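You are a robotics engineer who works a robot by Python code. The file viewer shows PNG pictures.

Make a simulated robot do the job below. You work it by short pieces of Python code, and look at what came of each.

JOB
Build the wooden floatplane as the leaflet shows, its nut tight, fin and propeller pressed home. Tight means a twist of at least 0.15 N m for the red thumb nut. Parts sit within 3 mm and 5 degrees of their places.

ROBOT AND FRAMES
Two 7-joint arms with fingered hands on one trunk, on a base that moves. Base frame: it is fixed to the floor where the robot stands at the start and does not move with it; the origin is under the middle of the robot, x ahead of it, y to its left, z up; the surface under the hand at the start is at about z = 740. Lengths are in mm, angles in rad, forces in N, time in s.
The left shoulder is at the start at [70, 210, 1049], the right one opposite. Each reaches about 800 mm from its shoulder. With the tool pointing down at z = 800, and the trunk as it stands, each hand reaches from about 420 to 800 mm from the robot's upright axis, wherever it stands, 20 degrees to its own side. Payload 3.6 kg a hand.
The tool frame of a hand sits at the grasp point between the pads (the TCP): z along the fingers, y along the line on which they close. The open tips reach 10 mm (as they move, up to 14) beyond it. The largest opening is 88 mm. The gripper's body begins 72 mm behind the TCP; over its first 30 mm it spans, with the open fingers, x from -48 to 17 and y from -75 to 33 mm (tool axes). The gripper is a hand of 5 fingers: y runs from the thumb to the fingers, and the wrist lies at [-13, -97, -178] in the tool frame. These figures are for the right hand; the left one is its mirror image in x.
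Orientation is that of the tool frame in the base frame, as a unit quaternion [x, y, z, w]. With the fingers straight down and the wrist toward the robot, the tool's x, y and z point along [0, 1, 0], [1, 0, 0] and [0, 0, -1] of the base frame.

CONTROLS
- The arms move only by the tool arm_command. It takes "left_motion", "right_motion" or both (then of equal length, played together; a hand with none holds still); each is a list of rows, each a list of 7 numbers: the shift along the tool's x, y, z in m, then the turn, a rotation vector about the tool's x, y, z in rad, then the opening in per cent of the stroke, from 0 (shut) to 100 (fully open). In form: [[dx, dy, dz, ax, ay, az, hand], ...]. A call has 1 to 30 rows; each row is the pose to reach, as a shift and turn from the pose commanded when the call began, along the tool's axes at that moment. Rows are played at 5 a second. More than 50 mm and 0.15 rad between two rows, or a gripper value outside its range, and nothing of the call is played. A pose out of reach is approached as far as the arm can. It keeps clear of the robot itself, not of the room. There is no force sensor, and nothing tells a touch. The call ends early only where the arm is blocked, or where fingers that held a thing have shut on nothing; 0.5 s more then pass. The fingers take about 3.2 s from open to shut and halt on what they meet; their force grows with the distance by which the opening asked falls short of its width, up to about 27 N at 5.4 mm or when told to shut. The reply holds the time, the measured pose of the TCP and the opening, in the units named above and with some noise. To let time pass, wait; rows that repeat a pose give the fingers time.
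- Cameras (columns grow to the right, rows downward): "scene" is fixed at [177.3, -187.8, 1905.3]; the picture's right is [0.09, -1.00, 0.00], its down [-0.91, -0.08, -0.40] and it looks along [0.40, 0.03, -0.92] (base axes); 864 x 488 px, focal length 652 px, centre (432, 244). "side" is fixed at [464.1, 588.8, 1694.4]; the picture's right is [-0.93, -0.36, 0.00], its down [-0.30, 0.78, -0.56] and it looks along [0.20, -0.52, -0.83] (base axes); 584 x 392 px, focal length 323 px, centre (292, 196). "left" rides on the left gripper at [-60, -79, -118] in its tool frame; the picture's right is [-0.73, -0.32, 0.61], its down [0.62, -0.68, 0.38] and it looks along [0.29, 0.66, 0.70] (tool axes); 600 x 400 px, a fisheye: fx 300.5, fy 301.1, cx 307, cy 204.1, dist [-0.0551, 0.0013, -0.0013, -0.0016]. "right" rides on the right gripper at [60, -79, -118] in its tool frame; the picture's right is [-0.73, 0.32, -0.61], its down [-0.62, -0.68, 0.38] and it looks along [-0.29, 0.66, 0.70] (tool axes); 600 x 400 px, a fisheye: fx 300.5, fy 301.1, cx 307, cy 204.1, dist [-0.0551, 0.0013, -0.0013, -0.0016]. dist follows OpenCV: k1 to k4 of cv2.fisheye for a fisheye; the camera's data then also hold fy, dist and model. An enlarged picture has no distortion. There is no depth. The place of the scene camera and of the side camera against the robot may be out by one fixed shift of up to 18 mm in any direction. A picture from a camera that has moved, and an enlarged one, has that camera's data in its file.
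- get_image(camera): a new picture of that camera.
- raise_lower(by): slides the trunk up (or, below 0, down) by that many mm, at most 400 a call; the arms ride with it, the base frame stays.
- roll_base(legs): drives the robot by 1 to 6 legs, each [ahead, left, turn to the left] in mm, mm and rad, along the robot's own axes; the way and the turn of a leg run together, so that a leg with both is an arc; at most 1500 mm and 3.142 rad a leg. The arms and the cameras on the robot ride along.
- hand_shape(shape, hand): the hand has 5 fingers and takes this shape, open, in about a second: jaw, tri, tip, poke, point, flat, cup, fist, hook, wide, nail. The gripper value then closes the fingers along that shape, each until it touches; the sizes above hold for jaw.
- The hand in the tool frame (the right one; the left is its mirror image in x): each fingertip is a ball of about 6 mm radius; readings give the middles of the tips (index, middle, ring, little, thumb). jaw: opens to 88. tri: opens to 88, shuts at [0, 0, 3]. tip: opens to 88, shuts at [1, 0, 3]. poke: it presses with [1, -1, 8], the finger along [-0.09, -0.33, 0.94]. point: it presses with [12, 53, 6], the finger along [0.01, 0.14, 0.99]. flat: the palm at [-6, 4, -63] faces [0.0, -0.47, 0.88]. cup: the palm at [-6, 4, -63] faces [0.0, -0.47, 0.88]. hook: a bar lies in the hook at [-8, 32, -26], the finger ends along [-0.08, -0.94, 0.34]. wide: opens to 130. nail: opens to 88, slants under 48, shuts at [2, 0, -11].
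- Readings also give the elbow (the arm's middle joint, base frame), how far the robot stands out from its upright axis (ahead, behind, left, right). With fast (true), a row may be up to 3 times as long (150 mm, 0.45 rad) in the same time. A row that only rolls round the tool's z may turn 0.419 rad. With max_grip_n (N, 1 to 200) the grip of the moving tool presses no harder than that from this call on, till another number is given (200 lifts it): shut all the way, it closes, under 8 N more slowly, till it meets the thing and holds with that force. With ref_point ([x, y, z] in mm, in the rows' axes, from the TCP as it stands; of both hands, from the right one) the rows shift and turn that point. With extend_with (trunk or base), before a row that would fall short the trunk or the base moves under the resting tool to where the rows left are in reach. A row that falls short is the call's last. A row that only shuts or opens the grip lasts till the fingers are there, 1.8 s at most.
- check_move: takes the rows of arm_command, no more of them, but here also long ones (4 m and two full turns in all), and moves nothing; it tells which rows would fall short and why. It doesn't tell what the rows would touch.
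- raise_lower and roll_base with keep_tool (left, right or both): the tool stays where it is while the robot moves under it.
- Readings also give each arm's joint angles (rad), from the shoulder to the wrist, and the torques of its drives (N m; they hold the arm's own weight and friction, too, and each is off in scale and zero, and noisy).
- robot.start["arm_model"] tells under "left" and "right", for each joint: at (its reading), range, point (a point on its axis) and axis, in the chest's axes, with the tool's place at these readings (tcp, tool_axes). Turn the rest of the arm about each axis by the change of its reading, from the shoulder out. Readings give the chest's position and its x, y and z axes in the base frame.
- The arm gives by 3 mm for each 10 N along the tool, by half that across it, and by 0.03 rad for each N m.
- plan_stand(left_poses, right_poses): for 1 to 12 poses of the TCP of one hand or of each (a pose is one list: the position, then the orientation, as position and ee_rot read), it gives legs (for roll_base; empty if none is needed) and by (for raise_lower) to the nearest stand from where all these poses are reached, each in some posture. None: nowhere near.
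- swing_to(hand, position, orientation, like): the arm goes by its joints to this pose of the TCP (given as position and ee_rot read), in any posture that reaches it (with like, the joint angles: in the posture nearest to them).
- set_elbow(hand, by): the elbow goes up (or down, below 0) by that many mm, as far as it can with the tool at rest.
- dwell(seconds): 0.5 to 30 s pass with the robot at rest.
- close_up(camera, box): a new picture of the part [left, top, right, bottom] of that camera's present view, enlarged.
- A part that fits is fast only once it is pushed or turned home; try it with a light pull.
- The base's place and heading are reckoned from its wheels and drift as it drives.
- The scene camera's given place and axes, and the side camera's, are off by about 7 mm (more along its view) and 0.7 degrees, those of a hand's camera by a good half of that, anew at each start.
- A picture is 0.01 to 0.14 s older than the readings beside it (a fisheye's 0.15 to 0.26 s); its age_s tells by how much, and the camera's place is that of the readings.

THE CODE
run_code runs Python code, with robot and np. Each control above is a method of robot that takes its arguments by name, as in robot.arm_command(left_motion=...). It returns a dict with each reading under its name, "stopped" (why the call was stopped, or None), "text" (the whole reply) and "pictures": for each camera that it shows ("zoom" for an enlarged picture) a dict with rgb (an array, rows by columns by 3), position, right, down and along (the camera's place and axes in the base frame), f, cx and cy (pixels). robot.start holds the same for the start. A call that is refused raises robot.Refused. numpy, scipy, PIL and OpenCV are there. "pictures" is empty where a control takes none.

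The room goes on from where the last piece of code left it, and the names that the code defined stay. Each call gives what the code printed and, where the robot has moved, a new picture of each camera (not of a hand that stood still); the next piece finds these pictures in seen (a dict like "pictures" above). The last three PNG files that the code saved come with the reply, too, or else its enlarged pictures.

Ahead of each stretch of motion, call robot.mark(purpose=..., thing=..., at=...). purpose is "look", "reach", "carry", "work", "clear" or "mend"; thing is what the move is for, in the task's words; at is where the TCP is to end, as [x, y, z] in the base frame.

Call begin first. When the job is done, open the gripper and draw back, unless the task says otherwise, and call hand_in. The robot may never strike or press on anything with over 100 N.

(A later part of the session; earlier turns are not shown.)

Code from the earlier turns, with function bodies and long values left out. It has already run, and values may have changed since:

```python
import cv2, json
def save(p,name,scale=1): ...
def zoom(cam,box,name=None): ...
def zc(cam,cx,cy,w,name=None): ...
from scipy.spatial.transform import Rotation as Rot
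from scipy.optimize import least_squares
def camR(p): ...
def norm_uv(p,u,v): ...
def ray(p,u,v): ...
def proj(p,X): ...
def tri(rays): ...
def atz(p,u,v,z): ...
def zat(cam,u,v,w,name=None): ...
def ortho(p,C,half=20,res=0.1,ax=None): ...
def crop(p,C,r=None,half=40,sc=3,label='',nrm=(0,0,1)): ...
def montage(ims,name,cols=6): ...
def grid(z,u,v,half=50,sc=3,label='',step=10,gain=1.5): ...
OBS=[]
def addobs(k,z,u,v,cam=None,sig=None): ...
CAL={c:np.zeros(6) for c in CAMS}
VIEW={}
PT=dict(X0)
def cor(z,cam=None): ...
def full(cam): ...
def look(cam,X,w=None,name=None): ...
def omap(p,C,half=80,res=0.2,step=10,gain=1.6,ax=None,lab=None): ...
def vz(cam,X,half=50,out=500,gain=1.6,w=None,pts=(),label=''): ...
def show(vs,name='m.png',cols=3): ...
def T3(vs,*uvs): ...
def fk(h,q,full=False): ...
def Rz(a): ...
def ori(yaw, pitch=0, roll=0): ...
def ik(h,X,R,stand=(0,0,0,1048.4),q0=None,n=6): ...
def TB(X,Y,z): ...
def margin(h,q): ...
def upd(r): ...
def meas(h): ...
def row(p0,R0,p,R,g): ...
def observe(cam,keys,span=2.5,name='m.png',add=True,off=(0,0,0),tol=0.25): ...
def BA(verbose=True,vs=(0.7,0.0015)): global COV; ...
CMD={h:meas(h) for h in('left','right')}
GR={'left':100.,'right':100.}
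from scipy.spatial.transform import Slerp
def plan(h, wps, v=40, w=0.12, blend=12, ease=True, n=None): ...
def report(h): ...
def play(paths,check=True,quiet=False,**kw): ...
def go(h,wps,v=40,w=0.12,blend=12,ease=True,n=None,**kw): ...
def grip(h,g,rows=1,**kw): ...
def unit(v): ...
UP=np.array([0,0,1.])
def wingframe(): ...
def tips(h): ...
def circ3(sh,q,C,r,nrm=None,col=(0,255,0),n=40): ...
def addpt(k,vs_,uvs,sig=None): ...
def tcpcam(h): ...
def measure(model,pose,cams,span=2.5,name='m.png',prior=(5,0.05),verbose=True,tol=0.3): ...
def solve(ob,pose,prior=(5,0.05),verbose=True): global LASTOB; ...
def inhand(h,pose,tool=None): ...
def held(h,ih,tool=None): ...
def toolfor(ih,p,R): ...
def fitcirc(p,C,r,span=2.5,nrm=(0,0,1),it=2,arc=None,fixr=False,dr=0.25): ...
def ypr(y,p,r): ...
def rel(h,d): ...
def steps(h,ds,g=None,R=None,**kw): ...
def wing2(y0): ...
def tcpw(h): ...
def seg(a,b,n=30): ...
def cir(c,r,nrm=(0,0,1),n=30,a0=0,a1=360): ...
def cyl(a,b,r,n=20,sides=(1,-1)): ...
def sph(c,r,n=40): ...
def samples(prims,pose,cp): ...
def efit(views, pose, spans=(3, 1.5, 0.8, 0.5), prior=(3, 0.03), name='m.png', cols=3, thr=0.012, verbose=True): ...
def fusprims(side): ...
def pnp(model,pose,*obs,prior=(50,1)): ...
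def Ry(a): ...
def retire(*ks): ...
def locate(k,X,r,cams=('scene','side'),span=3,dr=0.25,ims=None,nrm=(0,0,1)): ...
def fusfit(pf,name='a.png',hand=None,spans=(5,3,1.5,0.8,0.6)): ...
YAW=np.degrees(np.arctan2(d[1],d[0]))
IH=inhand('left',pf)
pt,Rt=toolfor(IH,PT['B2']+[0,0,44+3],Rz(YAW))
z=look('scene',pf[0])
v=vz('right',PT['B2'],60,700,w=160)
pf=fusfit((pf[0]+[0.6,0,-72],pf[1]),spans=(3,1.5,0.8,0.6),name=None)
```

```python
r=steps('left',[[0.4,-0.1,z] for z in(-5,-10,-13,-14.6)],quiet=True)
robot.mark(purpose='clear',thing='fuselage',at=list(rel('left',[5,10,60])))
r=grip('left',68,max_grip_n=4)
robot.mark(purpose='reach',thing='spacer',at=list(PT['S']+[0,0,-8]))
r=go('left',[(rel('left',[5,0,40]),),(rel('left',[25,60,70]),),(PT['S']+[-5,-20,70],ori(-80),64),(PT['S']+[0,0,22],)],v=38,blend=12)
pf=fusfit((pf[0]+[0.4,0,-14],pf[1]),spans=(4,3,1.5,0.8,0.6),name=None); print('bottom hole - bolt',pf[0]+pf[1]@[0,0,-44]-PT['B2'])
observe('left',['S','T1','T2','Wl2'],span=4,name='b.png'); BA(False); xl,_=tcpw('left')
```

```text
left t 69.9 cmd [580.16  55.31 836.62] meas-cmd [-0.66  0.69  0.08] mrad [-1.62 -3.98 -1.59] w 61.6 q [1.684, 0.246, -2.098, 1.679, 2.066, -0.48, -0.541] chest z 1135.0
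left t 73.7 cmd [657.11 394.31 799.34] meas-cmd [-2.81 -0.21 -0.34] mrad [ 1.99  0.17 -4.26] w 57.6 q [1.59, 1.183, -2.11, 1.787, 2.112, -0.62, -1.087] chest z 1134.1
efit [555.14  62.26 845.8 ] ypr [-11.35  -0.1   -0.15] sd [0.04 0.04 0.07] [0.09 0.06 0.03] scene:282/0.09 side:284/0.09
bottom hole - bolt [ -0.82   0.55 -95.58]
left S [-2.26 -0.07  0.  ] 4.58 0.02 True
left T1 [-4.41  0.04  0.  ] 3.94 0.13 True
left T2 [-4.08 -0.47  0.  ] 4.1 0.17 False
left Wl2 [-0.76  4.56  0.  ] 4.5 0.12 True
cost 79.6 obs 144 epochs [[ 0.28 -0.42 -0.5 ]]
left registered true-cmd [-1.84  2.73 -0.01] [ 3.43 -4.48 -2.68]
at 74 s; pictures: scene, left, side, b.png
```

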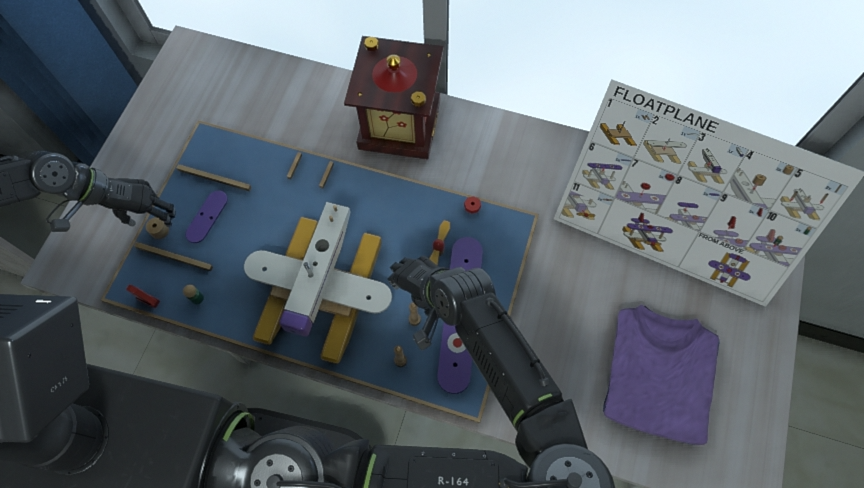

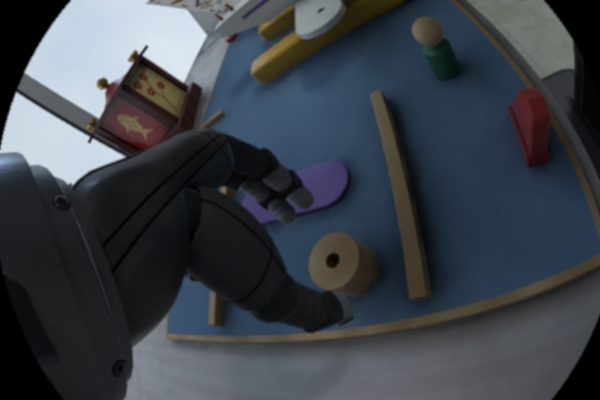

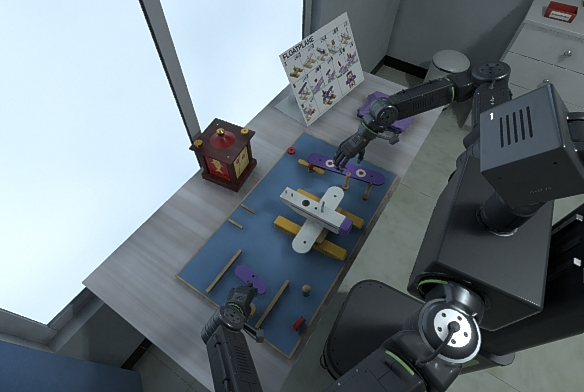

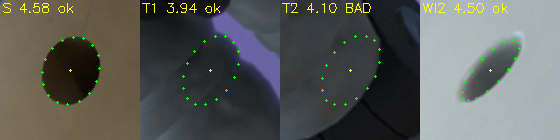

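```python
def dropobs(k):
    i=max(i for i,o in enumerate(OBS) if o['k']==k); OBS.pop(i)
dropobs('T1'); BA(['S','B2']); xl,_=tcpw('left'); off=xl-CMD['left'][0]
PF=pf
Gs=PT['S']+[0,0,-8]
r=go('left',[(Gs-0.8*off,None,56)],v=15,quiet=True)
r=grip('left',0,max_grip_n=10); print(r['left_fingertips'])
IH=inhand('left',(PT['S'],np.eye(3)))
def spprims(v,pose):
    c=pose[1].T@(v['position']-pose[0]); a=np.degrees(np.arctan2(c[1],c[0]))
    return [cir([0,0,0],4.65,n=40),cir([0,0,0],17,n=60),cyl([0,0,0],[0,0,-28.3],17,14),cir([0,0,-28.3],17,n=25,a0=a-80,a1=a+80)]
def spfit(ps,cams,**kw):
    C=ps[0]+[0,0,-12]; V=[vz(c,C,35,450,w={'left':150,'right':100}.get(c)) for c in cams]
    return efit([(v,spprims(v,ps)) for v in V],ps,**kw)
robot.mark(purpose='carry',thing='spacer',at=list(PT['B2']+[0,0,-31]))
pt,Rt=toolfor(IH,PT['B2']+[3,8,28.3+14],np.eye(3)); p0=CMD['left'][0]
r=go('left',[(p0+[-3,-8,70],),(pt+[45,150,-5],),(pt,)],v=38,blend=25)
ps=spfit(held('left',IH),['scene','side'],spans=(4,3,1.5,.8,.5),prior=(4,.1),name='a.png')
ps2=spfit(ps,['left'],spans=(4,3,1.5,.8,.5),prior=(4,.1),name='b.png'); print(held('left',IH)[0])
```

```text
cost 45.2 obs 143 epochs [[ 0.42 -0.27 -0.87]]
scene [ 4.02  3.45 -2.37 -6.03 -8.5   5.74] +- [1.81 1.87 2.2  1.43 1.37 1.53]
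side [ 3.2  -8.5  -1.64  4.84  5.73  4.35] +- [1.82 1.73 1.9  1.45 1.7  1.45]
left [ 0.29  4.11  0.91 -0.73 -3.77  5.14] +- [0.96 0.94 1.26 1.92 1.72 1.56]
right [ 1.11 -1.19 -5.05  3.88  5.8  -0.74] +- [0.95 0.81 1.18 1.65 1.55 1.52]
B2 [555.82  61.55 897.5 ] +- [0.68 0.69 1.33] si0.22 sc0.07 ri0.05
S [656.73 394.43 777.47] +- [0.76 0.72 1.4 ] sc0.15 si0.15 le0.04 le0.25 le0.06 le0.02
left registered true-cmd [-1.41  1.71 -1.23] [ 1.98  0.33 -5.66]
left t 76.6 cmd [657.85 393.06 770.45] meas-cmd [-2.45 -0.26 -0.45] mrad [ 1.82  2.17 -4.26] w 25.0 q [1.496, 1.145, -2.087, 1.73, 2.142, -0.571, -1.154] chest z 1134.1
[[-8.0, 18.2, 3.6], [7.0, 17.9, 2.6], [20.7, -5.9, -50.1], [29.8, -6.3, -55.3], [0.4, -21.2, 2.1]]
left t 80.5 cmd [559.95  68.18 932.78] meas-cmd [-1.85  0.82  0.92] mrad [ 1.99  0.17 -4.26] w 24.6 q [1.955, 0.347, -2.037, 2.049, 1.391, -0.534, 0.576] chest z 1134.1
efit [557.93  70.55 938.53] ypr [ 3.51 -1.88  1.45] sd [0.06 0.05 0.12] [0.28 0.23 4.51] scene:137/0.04 side:108/0.15
efit [558.05  71.06 940.94] ypr [-18.25  -1.17   1.32] sd [0.35 0.37 0.56] [0.42 0.32 4.83] left:138/0.04
[558.82  69.55 939.8 ]
at 81 s; pictures: scene, left, side, a.png, b.png
```

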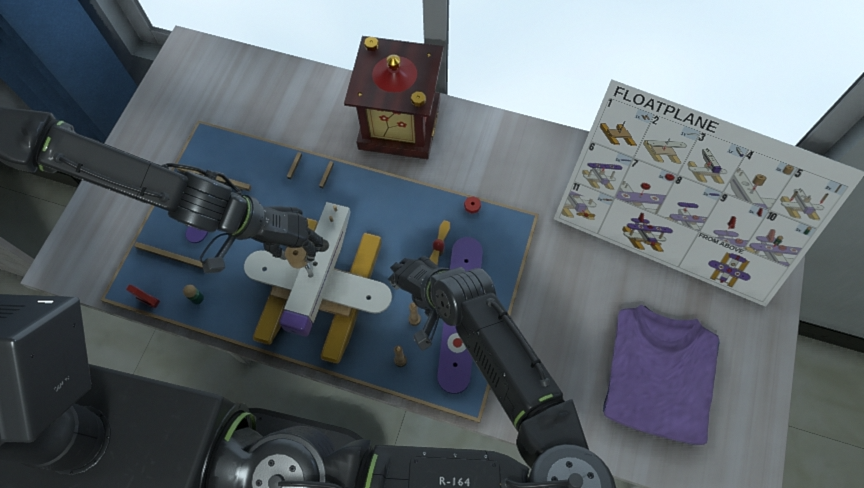

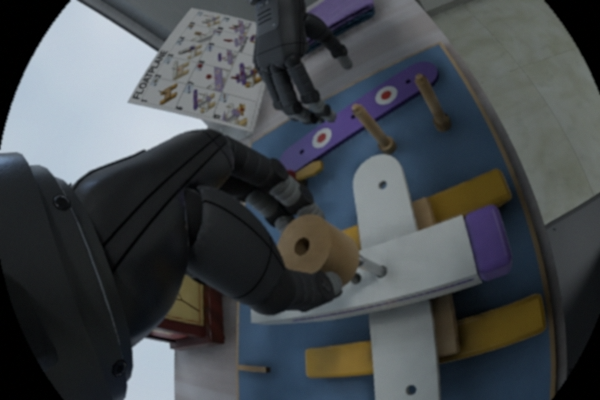

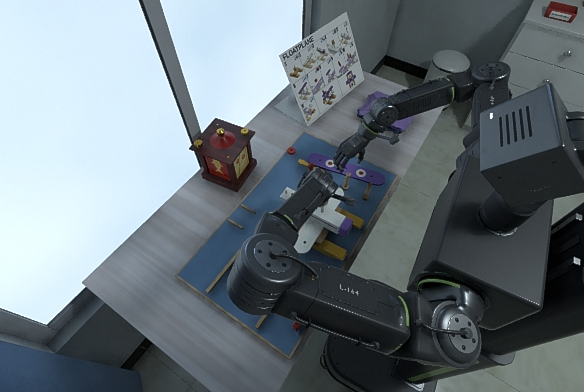

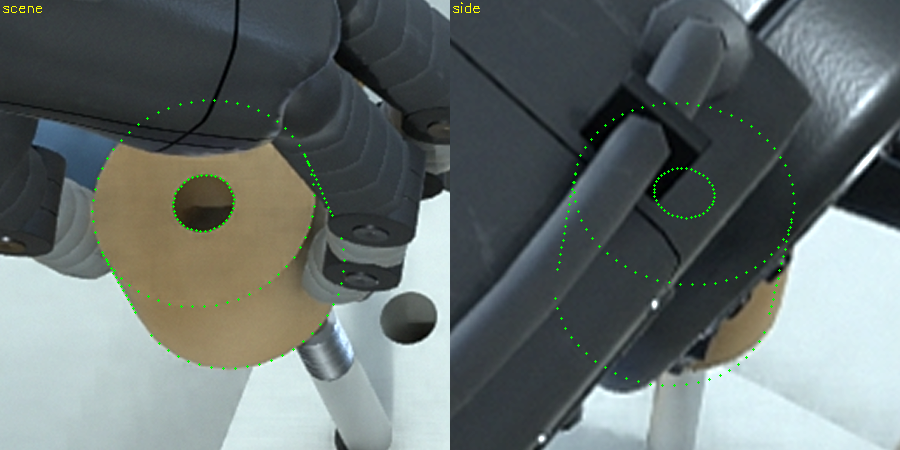

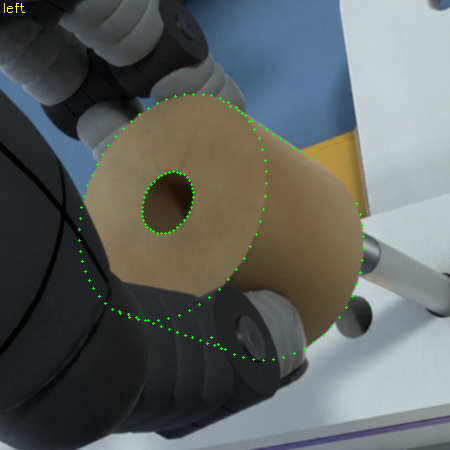

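```python
def reg(cam,keys,span=4,name=None,extra=()):
    n=len(OBS); import io,contextlib
    p=robot.get_image(camera=cam)['pictures'][cam]; vid=(cam,)+tuple(np.round(p['position'],1))
    with contextlib.redirect_stdout(io.StringIO()): ims=observe(cam,keys,span=span,name=name)
    for k,v,uv in extra: addpt(k,[v],[uv])
    O=OBS[n:]; del OBS[n:]
    def e(T):
        T=CAL[cam]+T; c=np.array([o['R'].T@(PT[o['k']]-o['pos'])-T[:3] for o in O]); c=Rot.from_rotvec(T[3:]/1000).inv().apply(c); L=np.linalg.norm(c,axis=1)[:,None]
        return (c/L-np.array([o['d'] for o in O]))*L
    s=least_squares(lambda T:np.r_[e(T).ravel()/0.15,T/[1,1,1,2.5,2.5,2.5]],np.zeros(6),loss='soft_l1',f_scale=1.5)
    s=least_squares(lambda T:np.r_[e(T).ravel()/0.15,np.repeat(T/[1,1,1,2.5,2.5,2.5]/3,9)],s.x,loss='cauchy',f_scale=1.5)
    VIEW[vid]=s.x; print('reg',cam,s.x,' '.join(f"{o['k']}:{x:.2f}" for o,x in zip(O,np.linalg.norm(e(s.x),axis=1))))
reg('left',['Wl2','Wr2','R1','R2','U1','U3']); reg('right',['Wl2','Wr2','R1','U1','U2','N'])
ps=spfit(ps,['scene','left','right'],spans=(3,1.5,.8,.5),prior=(4,.1),name='a.png')
print('axis',ps[1][:,2],'bottom-bolt',ps[0]+ps[1]@[0,0,-28.3]-PT['B2'])
```

```text
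reg left [ 0.27 -1.94  0.79  0.1  -0.19 -0.25] Wl2:0.07 Wr2:0.63 R1:0.06 R2:0.08 U1:0.05 U3:0.08
reg right [-0.88  0.04 -0.71 -1.2   0.03  0.78] Wr2:0.02 R1:0.05 U1:0.01 U2:0.01 N:0.04
efit [556.64  69.69 941.78] ypr [-21.33  -1.08   1.91] sd [0.06 0.04 0.07] [0.24 0.21 1.39] scene:140/0.06 left:134/0.06 right:69/0.22
axis [-0.03 -0.02  1.  ] bottom-bolt [ 1.66  8.83 16.01]
at 81 s; pictures: a.png
```

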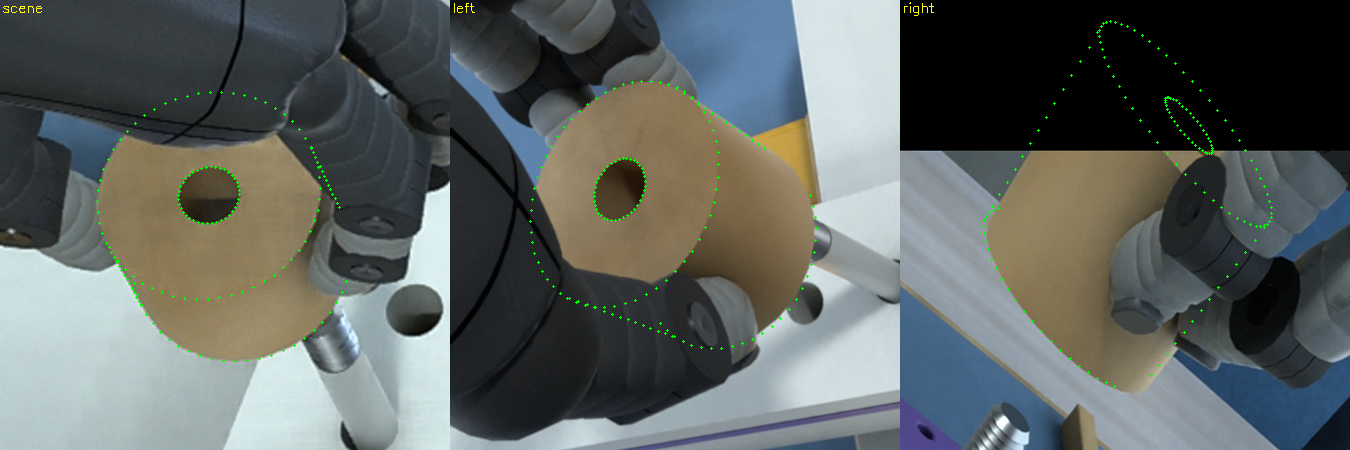

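```python
def upright(R):
    a=R[:,2]; w=np.cross(a,UP); return Rot.from_rotvec(unit(w)*np.arcsin(np.linalg.norm(w))).as_matrix()@R
IH=inhand('left',ps); pt,Rt=toolfor(IH,PT['B2']+[0,0,28.3+2.5],upright(ps[1]))
r=go('left',[(pt+[0,0,5],Rt),(pt,Rt)],v=8,blend=2)
reg('left',['Wl2','Wr2','R1','R2','U1','U3']); reg('right',['Wl2','Wr2','R1','U1','U2','N'])
ps=spfit(held('left',IH),['scene','left','right'],spans=(3,1.5,.8,.5),prior=(4,.1),name='a.png')
print('axis',ps[1][:,2]*57,'bottom-bolt',ps[0]+ps[1]@[0,0,-28.3]-PT['B2'])
V=[vz(c,PT['B2']-[0,0,25],35,400,w={'left':150,'right':100}.get(c)) for c in('scene','side','right')]
pb=efit([(v,[cyl([0,0,-20],[0,0,-48],3.95)]) for v in V],(PT['B2'],np.eye(3)),spans=(1.5,.8),prior=(1,1e-4),name='b.png'); print(pb[0]-PT['B2'])
```

```text
left t 81.9 cmd [558.86  59.81 919.24] meas-cmd [-1.96  1.69 -0.74] mrad [-0.54  0.26 -0.27] w 25.0 q [1.901, 0.335, -2.042, 2.021, 1.353, -0.501, 0.593] chest z 1134.1
reg left [ 0.2  -0.32 -0.88 -2.43  0.42  2.38] Wr2:0.33 R1:0.09 R2:0.06 U1:0.07 U3:0.09
reg right [-0.85 -0.05 -0.79 -1.01  0.13  0.41] Wl2:0.01 Wr2:0.02 R1:0.05 U1:0.02 U2:0.01 N:0.05
efit [556.41  62.63 927.66] ypr [-23.44   0.68  -2.01] sd [0.06 0.06 0.04] [0.19 0.21 1.95] scene:139/0.14 left:137/0.12 right:141/0.06
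axis [ 1.42  1.57 56.96] bottom-bolt [-0.11  0.3   1.88]
efit [555.84  61.25 897.5 ] ypr [-0.  0.  0.] sd [0.07 0.13 1.  ] [0.01 0.01 0.01] scene:24/0.24 side:37/0.11 right:39/0.09
[ 0.02 -0.3   0.  ]
at 82 s; pictures: scene, left, side, a.png, b.png
```

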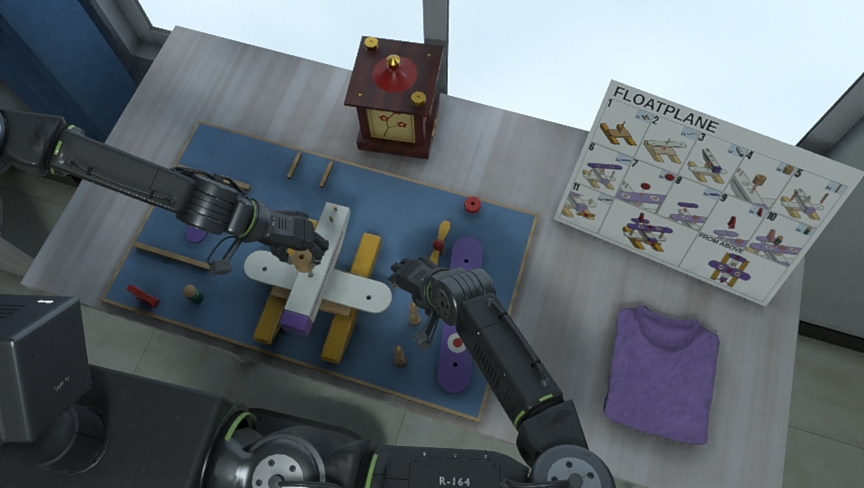

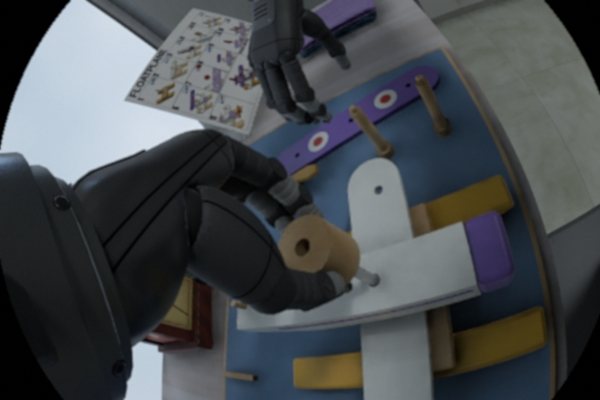

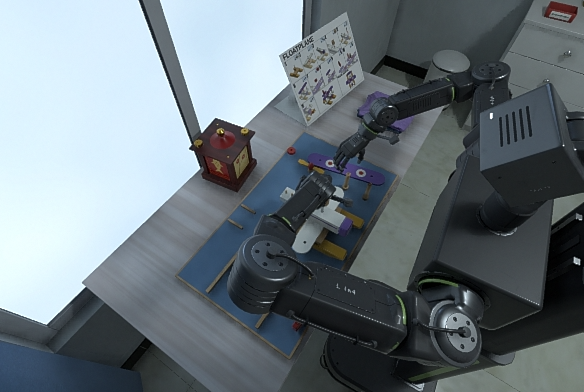

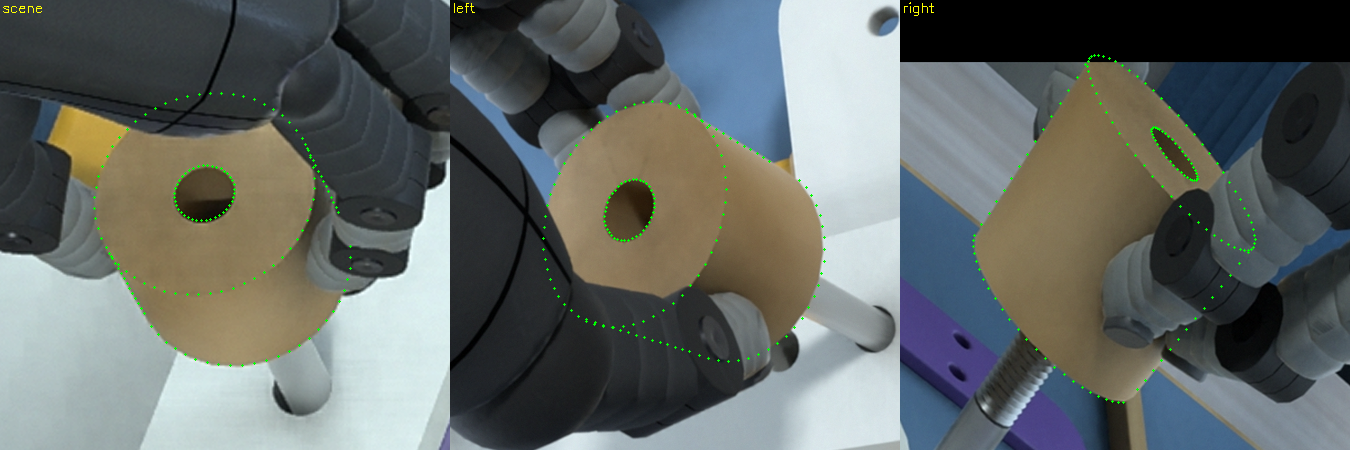

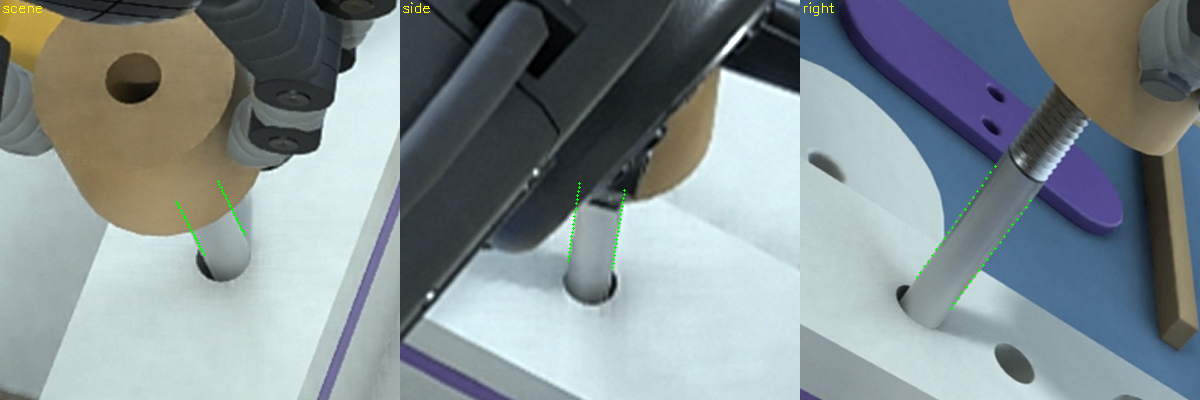

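```python
IH=inhand('left',ps); Rm=Slerp([0,1],Rot.from_matrix([ps[1],upright(ps[1])]))(0.8).as_matrix()
pt,Rt=toolfor(IH,PT['B2']+[0.1,-0.2,1.9]+Rm@[0,0,28.3],Rm)
r=play({'left':[(pt+[0,0,z],Rt,0) for z in(-0.5,-3,-6,-10,-15)]})
reg('right',['Wl2','Wr2','R1','U1','U2','N'])
ps=spfit(held('left',IH),['scene','right'],spans=(3,1.5,.8,.5),prior=(4,.1),name='a.png')
print('axis',ps[1][:,2]*57,'bottom-bolt',ps[0]+ps[1]@[0,0,-28.3]-PT['B2'])
```

```text
left t 83.3 cmd [558.67  58.87 904.27] meas-cmd [-1.37  1.23  0.93] mrad [-4.53 -2.38 -2.33] w 25.8 q [1.874, 0.312, -2.051, 2.014, 1.276, -0.522, 0.644] chest z 1134.1
reg right [-0.93  0.02 -0.81 -1.21  0.27  0.58] Wr2:0.02 R1:0.11 U1:0.03 U2:0.03 N:0.05
efit [556.35  60.85 914.99] ypr [-31.79   0.    -0.45] sd [0.09 0.07 0.07] [0.27 0.26 2.7 ] scene:131/0.08 right:134/0.13
axis [ 0.24  0.38 57.  ] bottom-bolt [  0.41  -0.88 -10.8 ]
at 83 s; pictures: scene, left, side, a.png
```

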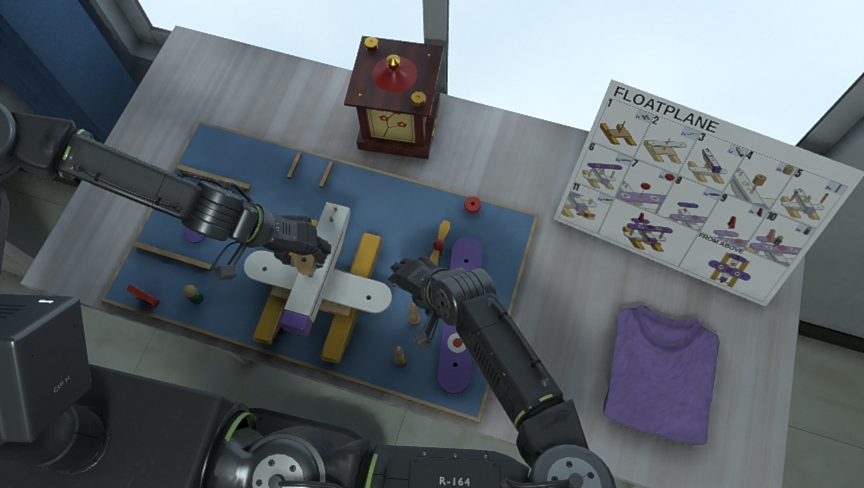

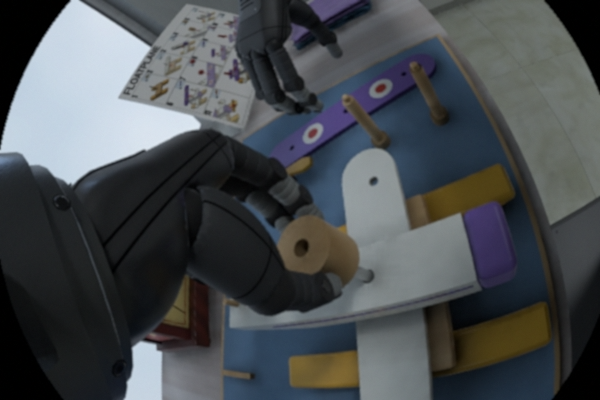

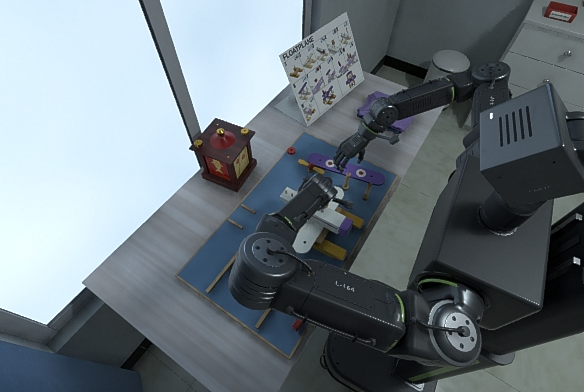

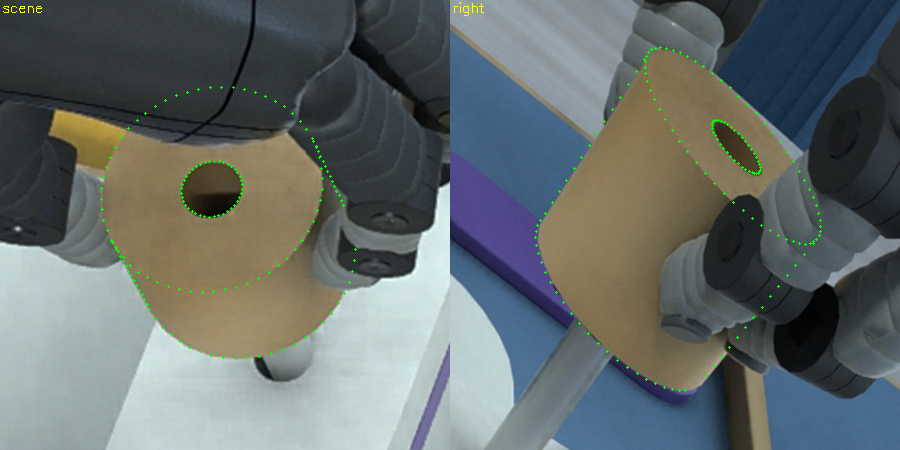

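```python
r=steps('left',[[-0.2,0.4,z] for z in(-5,-15,-26,-35,-39.5,-41)],quiet=True)
robot.mark(purpose='clear',thing='spacer',at=[703,340,875])
r=grip('left',58,max_grip_n=4,quiet=True)
r=go('left',[(rel('left',[0,0,55]),),([630,190,935],ori(-95)),([703,340,875],ori(-108.8))],v=38,blend=10)
robot.mark(purpose='reach',thing='strut',at=list(PT['K1']+[0,0,-25]))
r=upd(robot.hand_shape(shape='tri',hand='right')); print(r['right_fingertips'],r['right_width']); GR['right']=100
reg('right',['Wl2','Wr2','R1','U1','U2','N']); xr,_=tcpw('right')
def stprims(v,pose,L=72,low=True):
    c=pose[1].T@(v['position']-pose[0]); a=np.degrees(np.arctan2(c[1],c[0]))
    return [cir([0,0,0],2.6,n=16),cir([0,0,-PEG],7,n=24,a0=a-110,a1=a+110),cyl([0,0,-PEG],[0,0,-PEG-L],7,36)]+([cir([0,0,-PEG-L],7,n=16,a0=a-80,a1=a+80)] if low else [])
PEG=6
vs=[vz(c,PT['K2']-[0,0,42],50,600,w={'right':130}.get(c)) for c in('scene','side','right')]
for v in vs:
    for z_,r_ in((0,2.6),(-6,7),(-78,7),(-78,11),(-90,11)): circ3(v['show'],v,PT['K2']+[0,0,z_],r_,UP,n=24)
show(vs)
ps=spfit((PT['B2']+[0,0,-23.5],np.eye(3)),['scene','side'],spans=(2,1.5,.8,.5),prior=(4,.001),name=None)
```

```text
left t 90.2 cmd [703. 340. 875.] meas-cmd [-1.6  3.8 -1.2] mrad [4.6  3.29 2.76] w 51.3 q [1.581, 0.922, -1.845, 1.489, 2.264, -1.134, -1.431] chest z 1134.3
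[[6.9, 49.5, 2.0], [-8.2, 49.2, 3.7], [-20.8, -6.4, -43.7], [-30.8, -8.6, -46.0], [0.3, -50.8, 0.6]] 82.2
reg right [-1.03  0.07  0.   -0.77 -0.1   1.88] Wr2:0.01 R1:0.04 U1:0.03 U2:0.00 N:0.05
right registered true-cmd [-0.4   0.67  0.03] [0.53 1.71 5.02]
efit [555.52  60.88 874.15] ypr [ 0.   -0.02 -0.01] sd [0.04 0.04 0.11] [0.06 0.06 0.06] scene:149/0.07 side:145/0.10
at 91 s; pictures: scene, right, left, side, m.png
```

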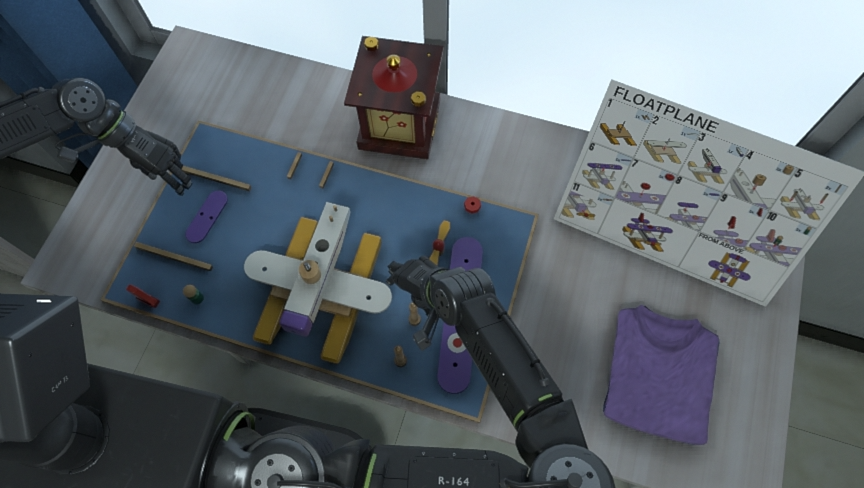

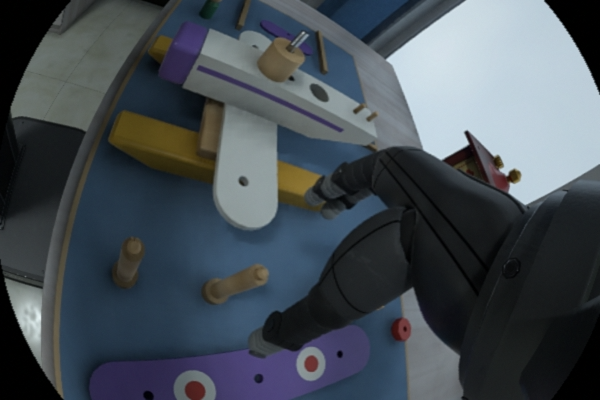

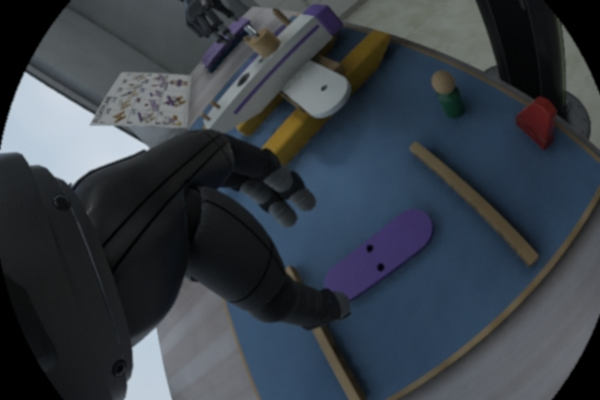

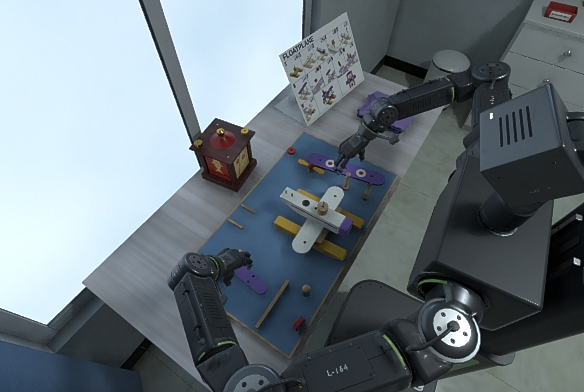

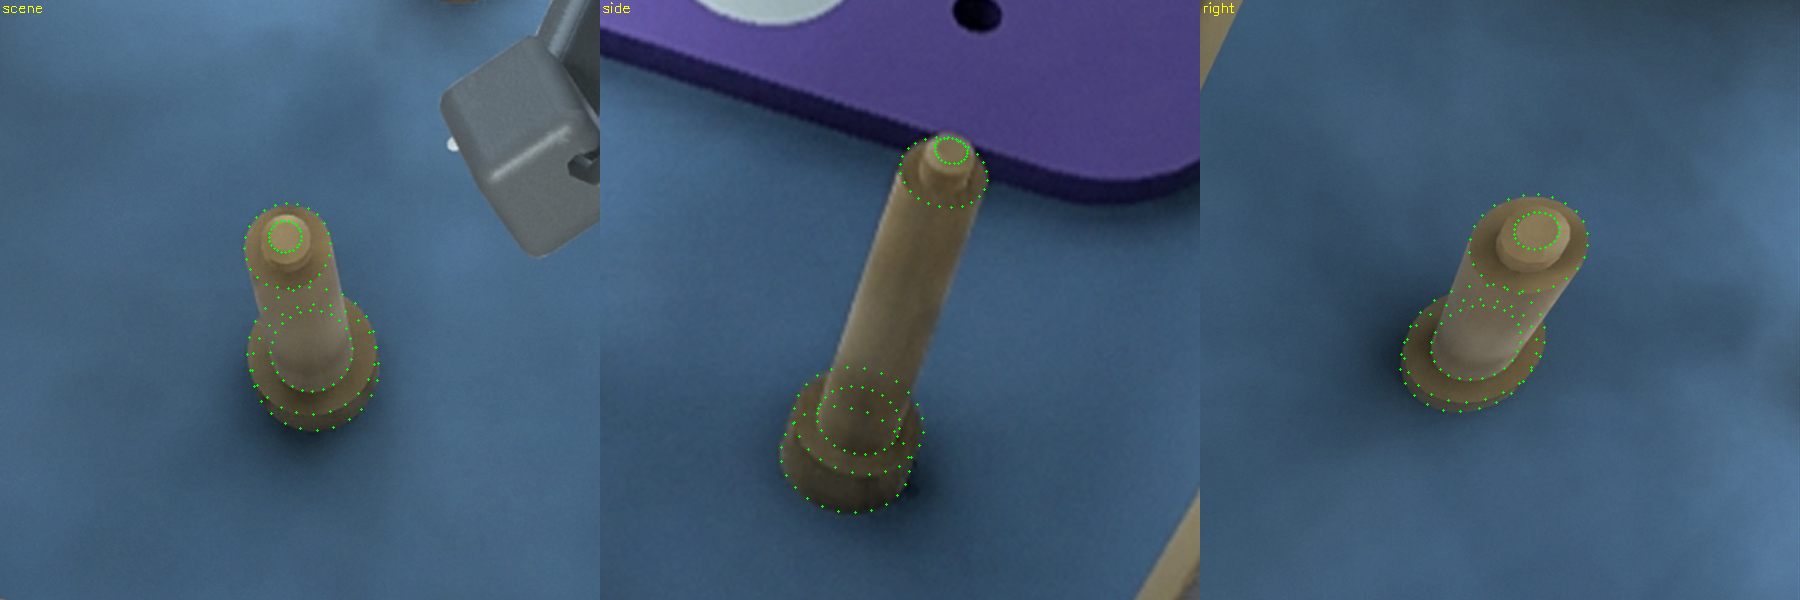

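```python
Gk=PT['K1']+[0,0,-20]+ori(50)@[0,-1,0]; off=xr-CMD['right'][0]
r=go('right',[(Gk-off,None,38)],v=15); print(r['right_fingertips'])
r=grip('right',0,max_grip_n=9); print(r['right_fingertips'])
IH=inhand('right',(PT['K1'],np.eye(3)))
robot.mark(purpose='carry',thing='strut',at=list(PT['Wl2']+[0,0,58]))
r=steps('right',[3,9,17,28,36]); print(r['right_fingertips'])
def stfit(pk,cams,name='a.png',spans=(4,2.5,1.5,.8,.5),prior=(4,.1),**kw):
    C=pk[0]+pk[1]@[0,0,-45]; V=[vz(c,C,55,600,w={'left':110,'right':170}.get(c)) for c in cams]
    pk=efit([(v,stprims(v,pk)) for v in V],pk,name=name,spans=spans,prior=prior,**kw); print('axis',pk[1][:,2]*57.3); return pk
reg('right',['Wl2','Wr2','R1','U1','U2','N'])
pk=stfit(held('right',IH),['scene','side','right'])
```

```text
right t 93.7 cmd [ 517.55 -121.59  819.45] meas-cmd [ 0.25 -0.31  2.15] mrad [1.37 3.76 6.57] w 29.8 q [1.67, 1.459, -2.164, 2.143, 1.618, -0.548, -0.503] chest z 1134.3
[[7.1, 21.7, 2.9], [-6.9, 21.0, 3.6], [-21.2, -4.4, -47.6], [-31.0, -6.9, -52.0], [0.9, -18.1, 2.0]]
right t 95.7 cmd [ 517.55 -121.59  819.45] meas-cmd [ 0.25 -0.21  2.15] mrad [1.37 3.76 6.57] w 6.7 q [1.67, 1.459, -2.164, 2.143, 1.618, -0.548, -0.503] chest z 1134.3
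[[7.2, 5.6, 2.8], [-7.7, 12.0, 3.3], [-20.4, -6.1, -51.4], [-29.6, -7.1, -56.0], [-0.4, -8.3, 2.2]]
right t 97.3 cmd [ 517.55 -121.59  855.45] meas-cmd [0.25 1.49 1.05] mrad [1.37 3.76 6.57] w 6.7 q [1.726, 1.506, -2.094, 2.194, 1.649, -0.665, -0.475] chest z 1134.3
[[7.1, 5.9, 2.7], [-7.7, 12.0, 3.3], [-21.2, -3.9, -54.5], [-31.7, -4.9, -59.5], [-0.4, -8.3, 2.2]]
reg right [-0.3   0.04 -0.88 -1.15  0.91  1.67] Wr2:0.03 R1:0.08 U1:0.02 U2:0.02 N:0.04
efit [ 521.47 -121.76  875.15] ypr [-21.39   3.58  -0.02] sd [0.12 0.09 0.14] [ 0.29  0.15 10.01] scene:106/0.17 side:109/0.16 right:110/0.10
axis [ 3.34 -1.29 57.19]
at 97 s; pictures: scene, right, side, a.png
```

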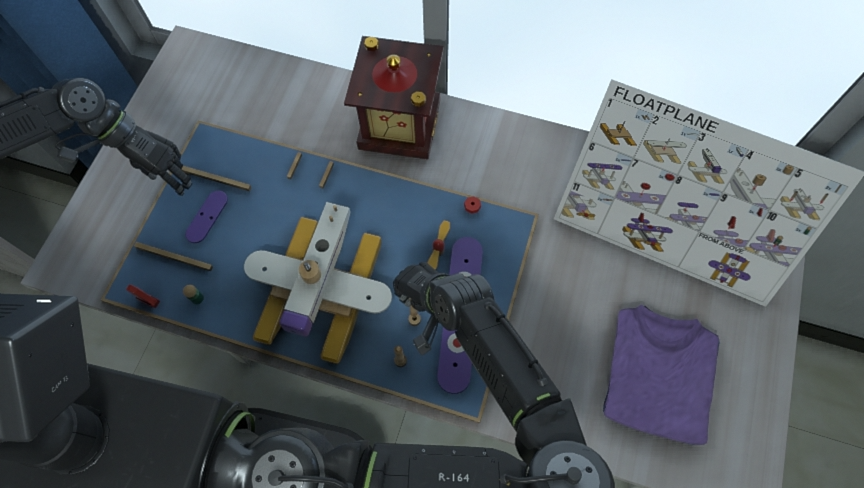

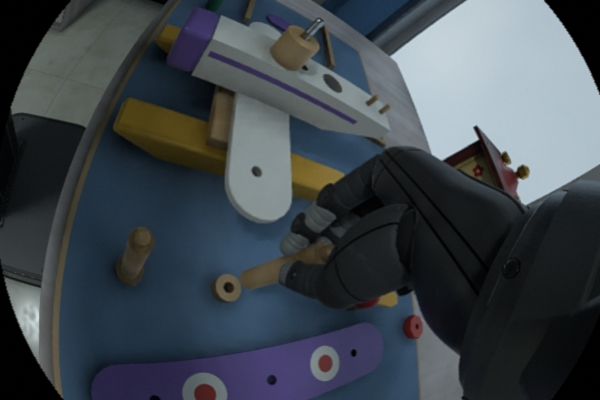

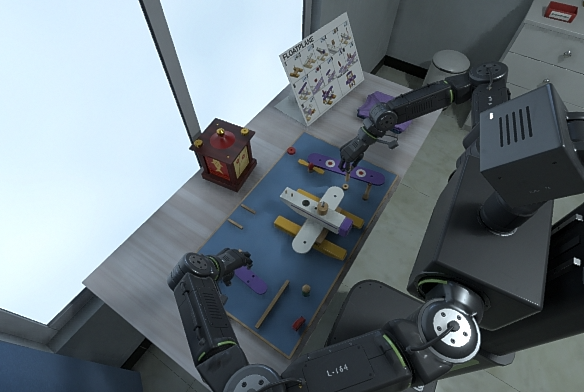

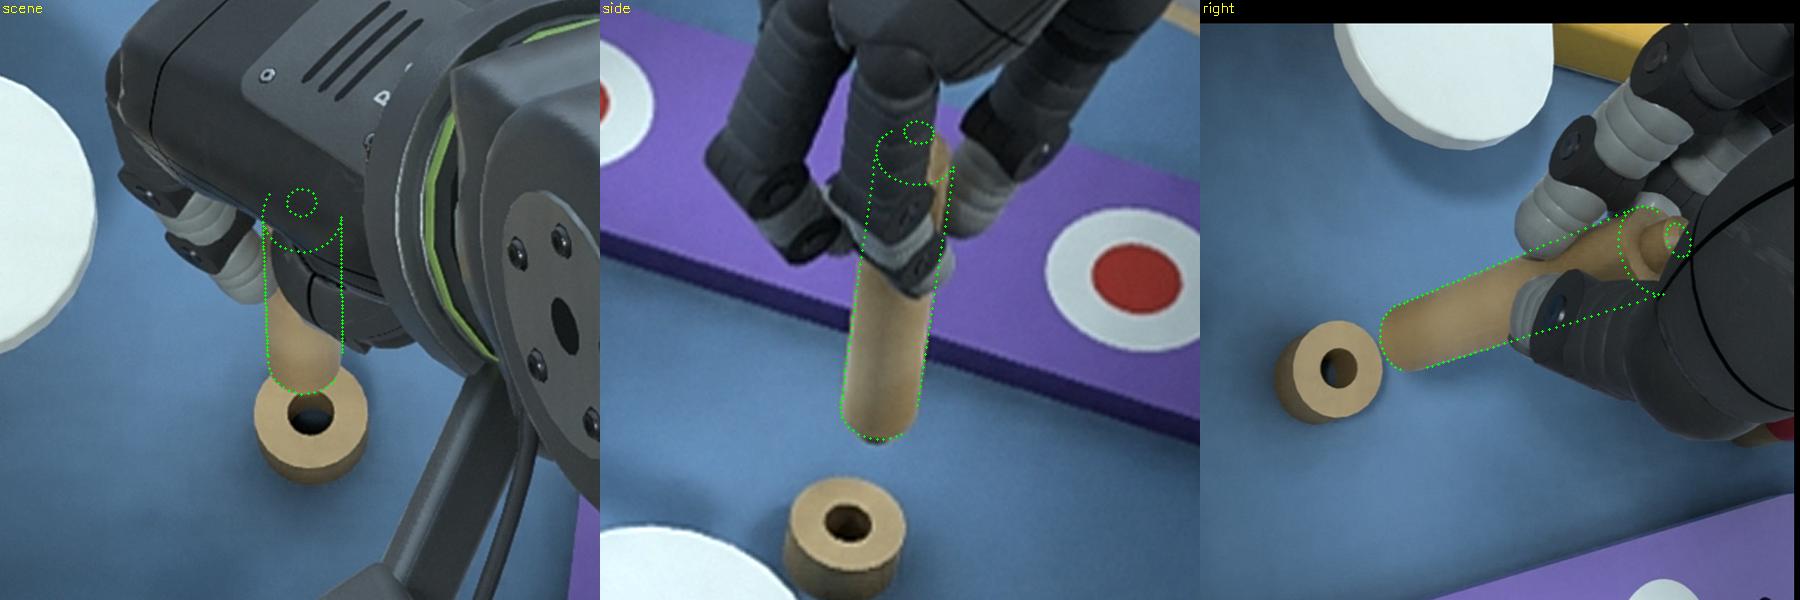

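```python
IH=inhand('right',pk); pt,Rt=toolfor(IH,PT['Wl2']+[0,0,78+7+10],Rz(12)@upright(pk[1]))
r=go('right',[(rel('right',[18,35,80]),),([603,35,948],Rt),(pt+[8,-25,70],),(pt+[0,0,30],),(pt,)],v=34,blend=14)
reg('left',['Wl2','T1','T2']); reg('right',['T1','T2','Wr2'])
pk=stfit(held('right',IH),['scene','side','left']); print('peg-hole',pk[0]+pk[1]@[0,0,-85]-PT['Wl2'])
pk2=stfit(pk,['right'],name='b.png')
```

```text
right t 100.8 cmd [573.67 158.19 876.61] meas-cmd [-0.07 -0.09 -1.51] mrad [-1.36  0.65  1.6 ] w 7.4 q [1.662, 0.572, -1.95, 2.155, 1.014, -0.681, 0.604] chest z 1132.9
reg left [-0.58  0.1   0.08  0.26 -0.57  1.44] Wl2:0.02 T1:0.03 T2:0.01
reg right [-0.24 -0.16 -0.04  0.39 -0.38  0.17] T1:0.05 T2:0.05
efit [578.27 158.78 895.85] ypr [-4.96 -0.07 -0.14] sd [0.1  0.12 0.11] [0.13 0.11 3.06] scene:79/0.18 side:103/0.16 left:121/0.14
axis [-0.06  0.15 57.3 ]
peg-hole [ 2.04 -0.47  9.35]
efit [580.06 160.16 894.08] ypr [-4.7  -0.11 -0.52] sd [1.03 0.43 1.01] [0.2  0.42 5.38] right:110/0.06
axis [-0.07  0.53 57.3 ]
at 101 s; pictures: scene, right, side, a.png, b.png
```

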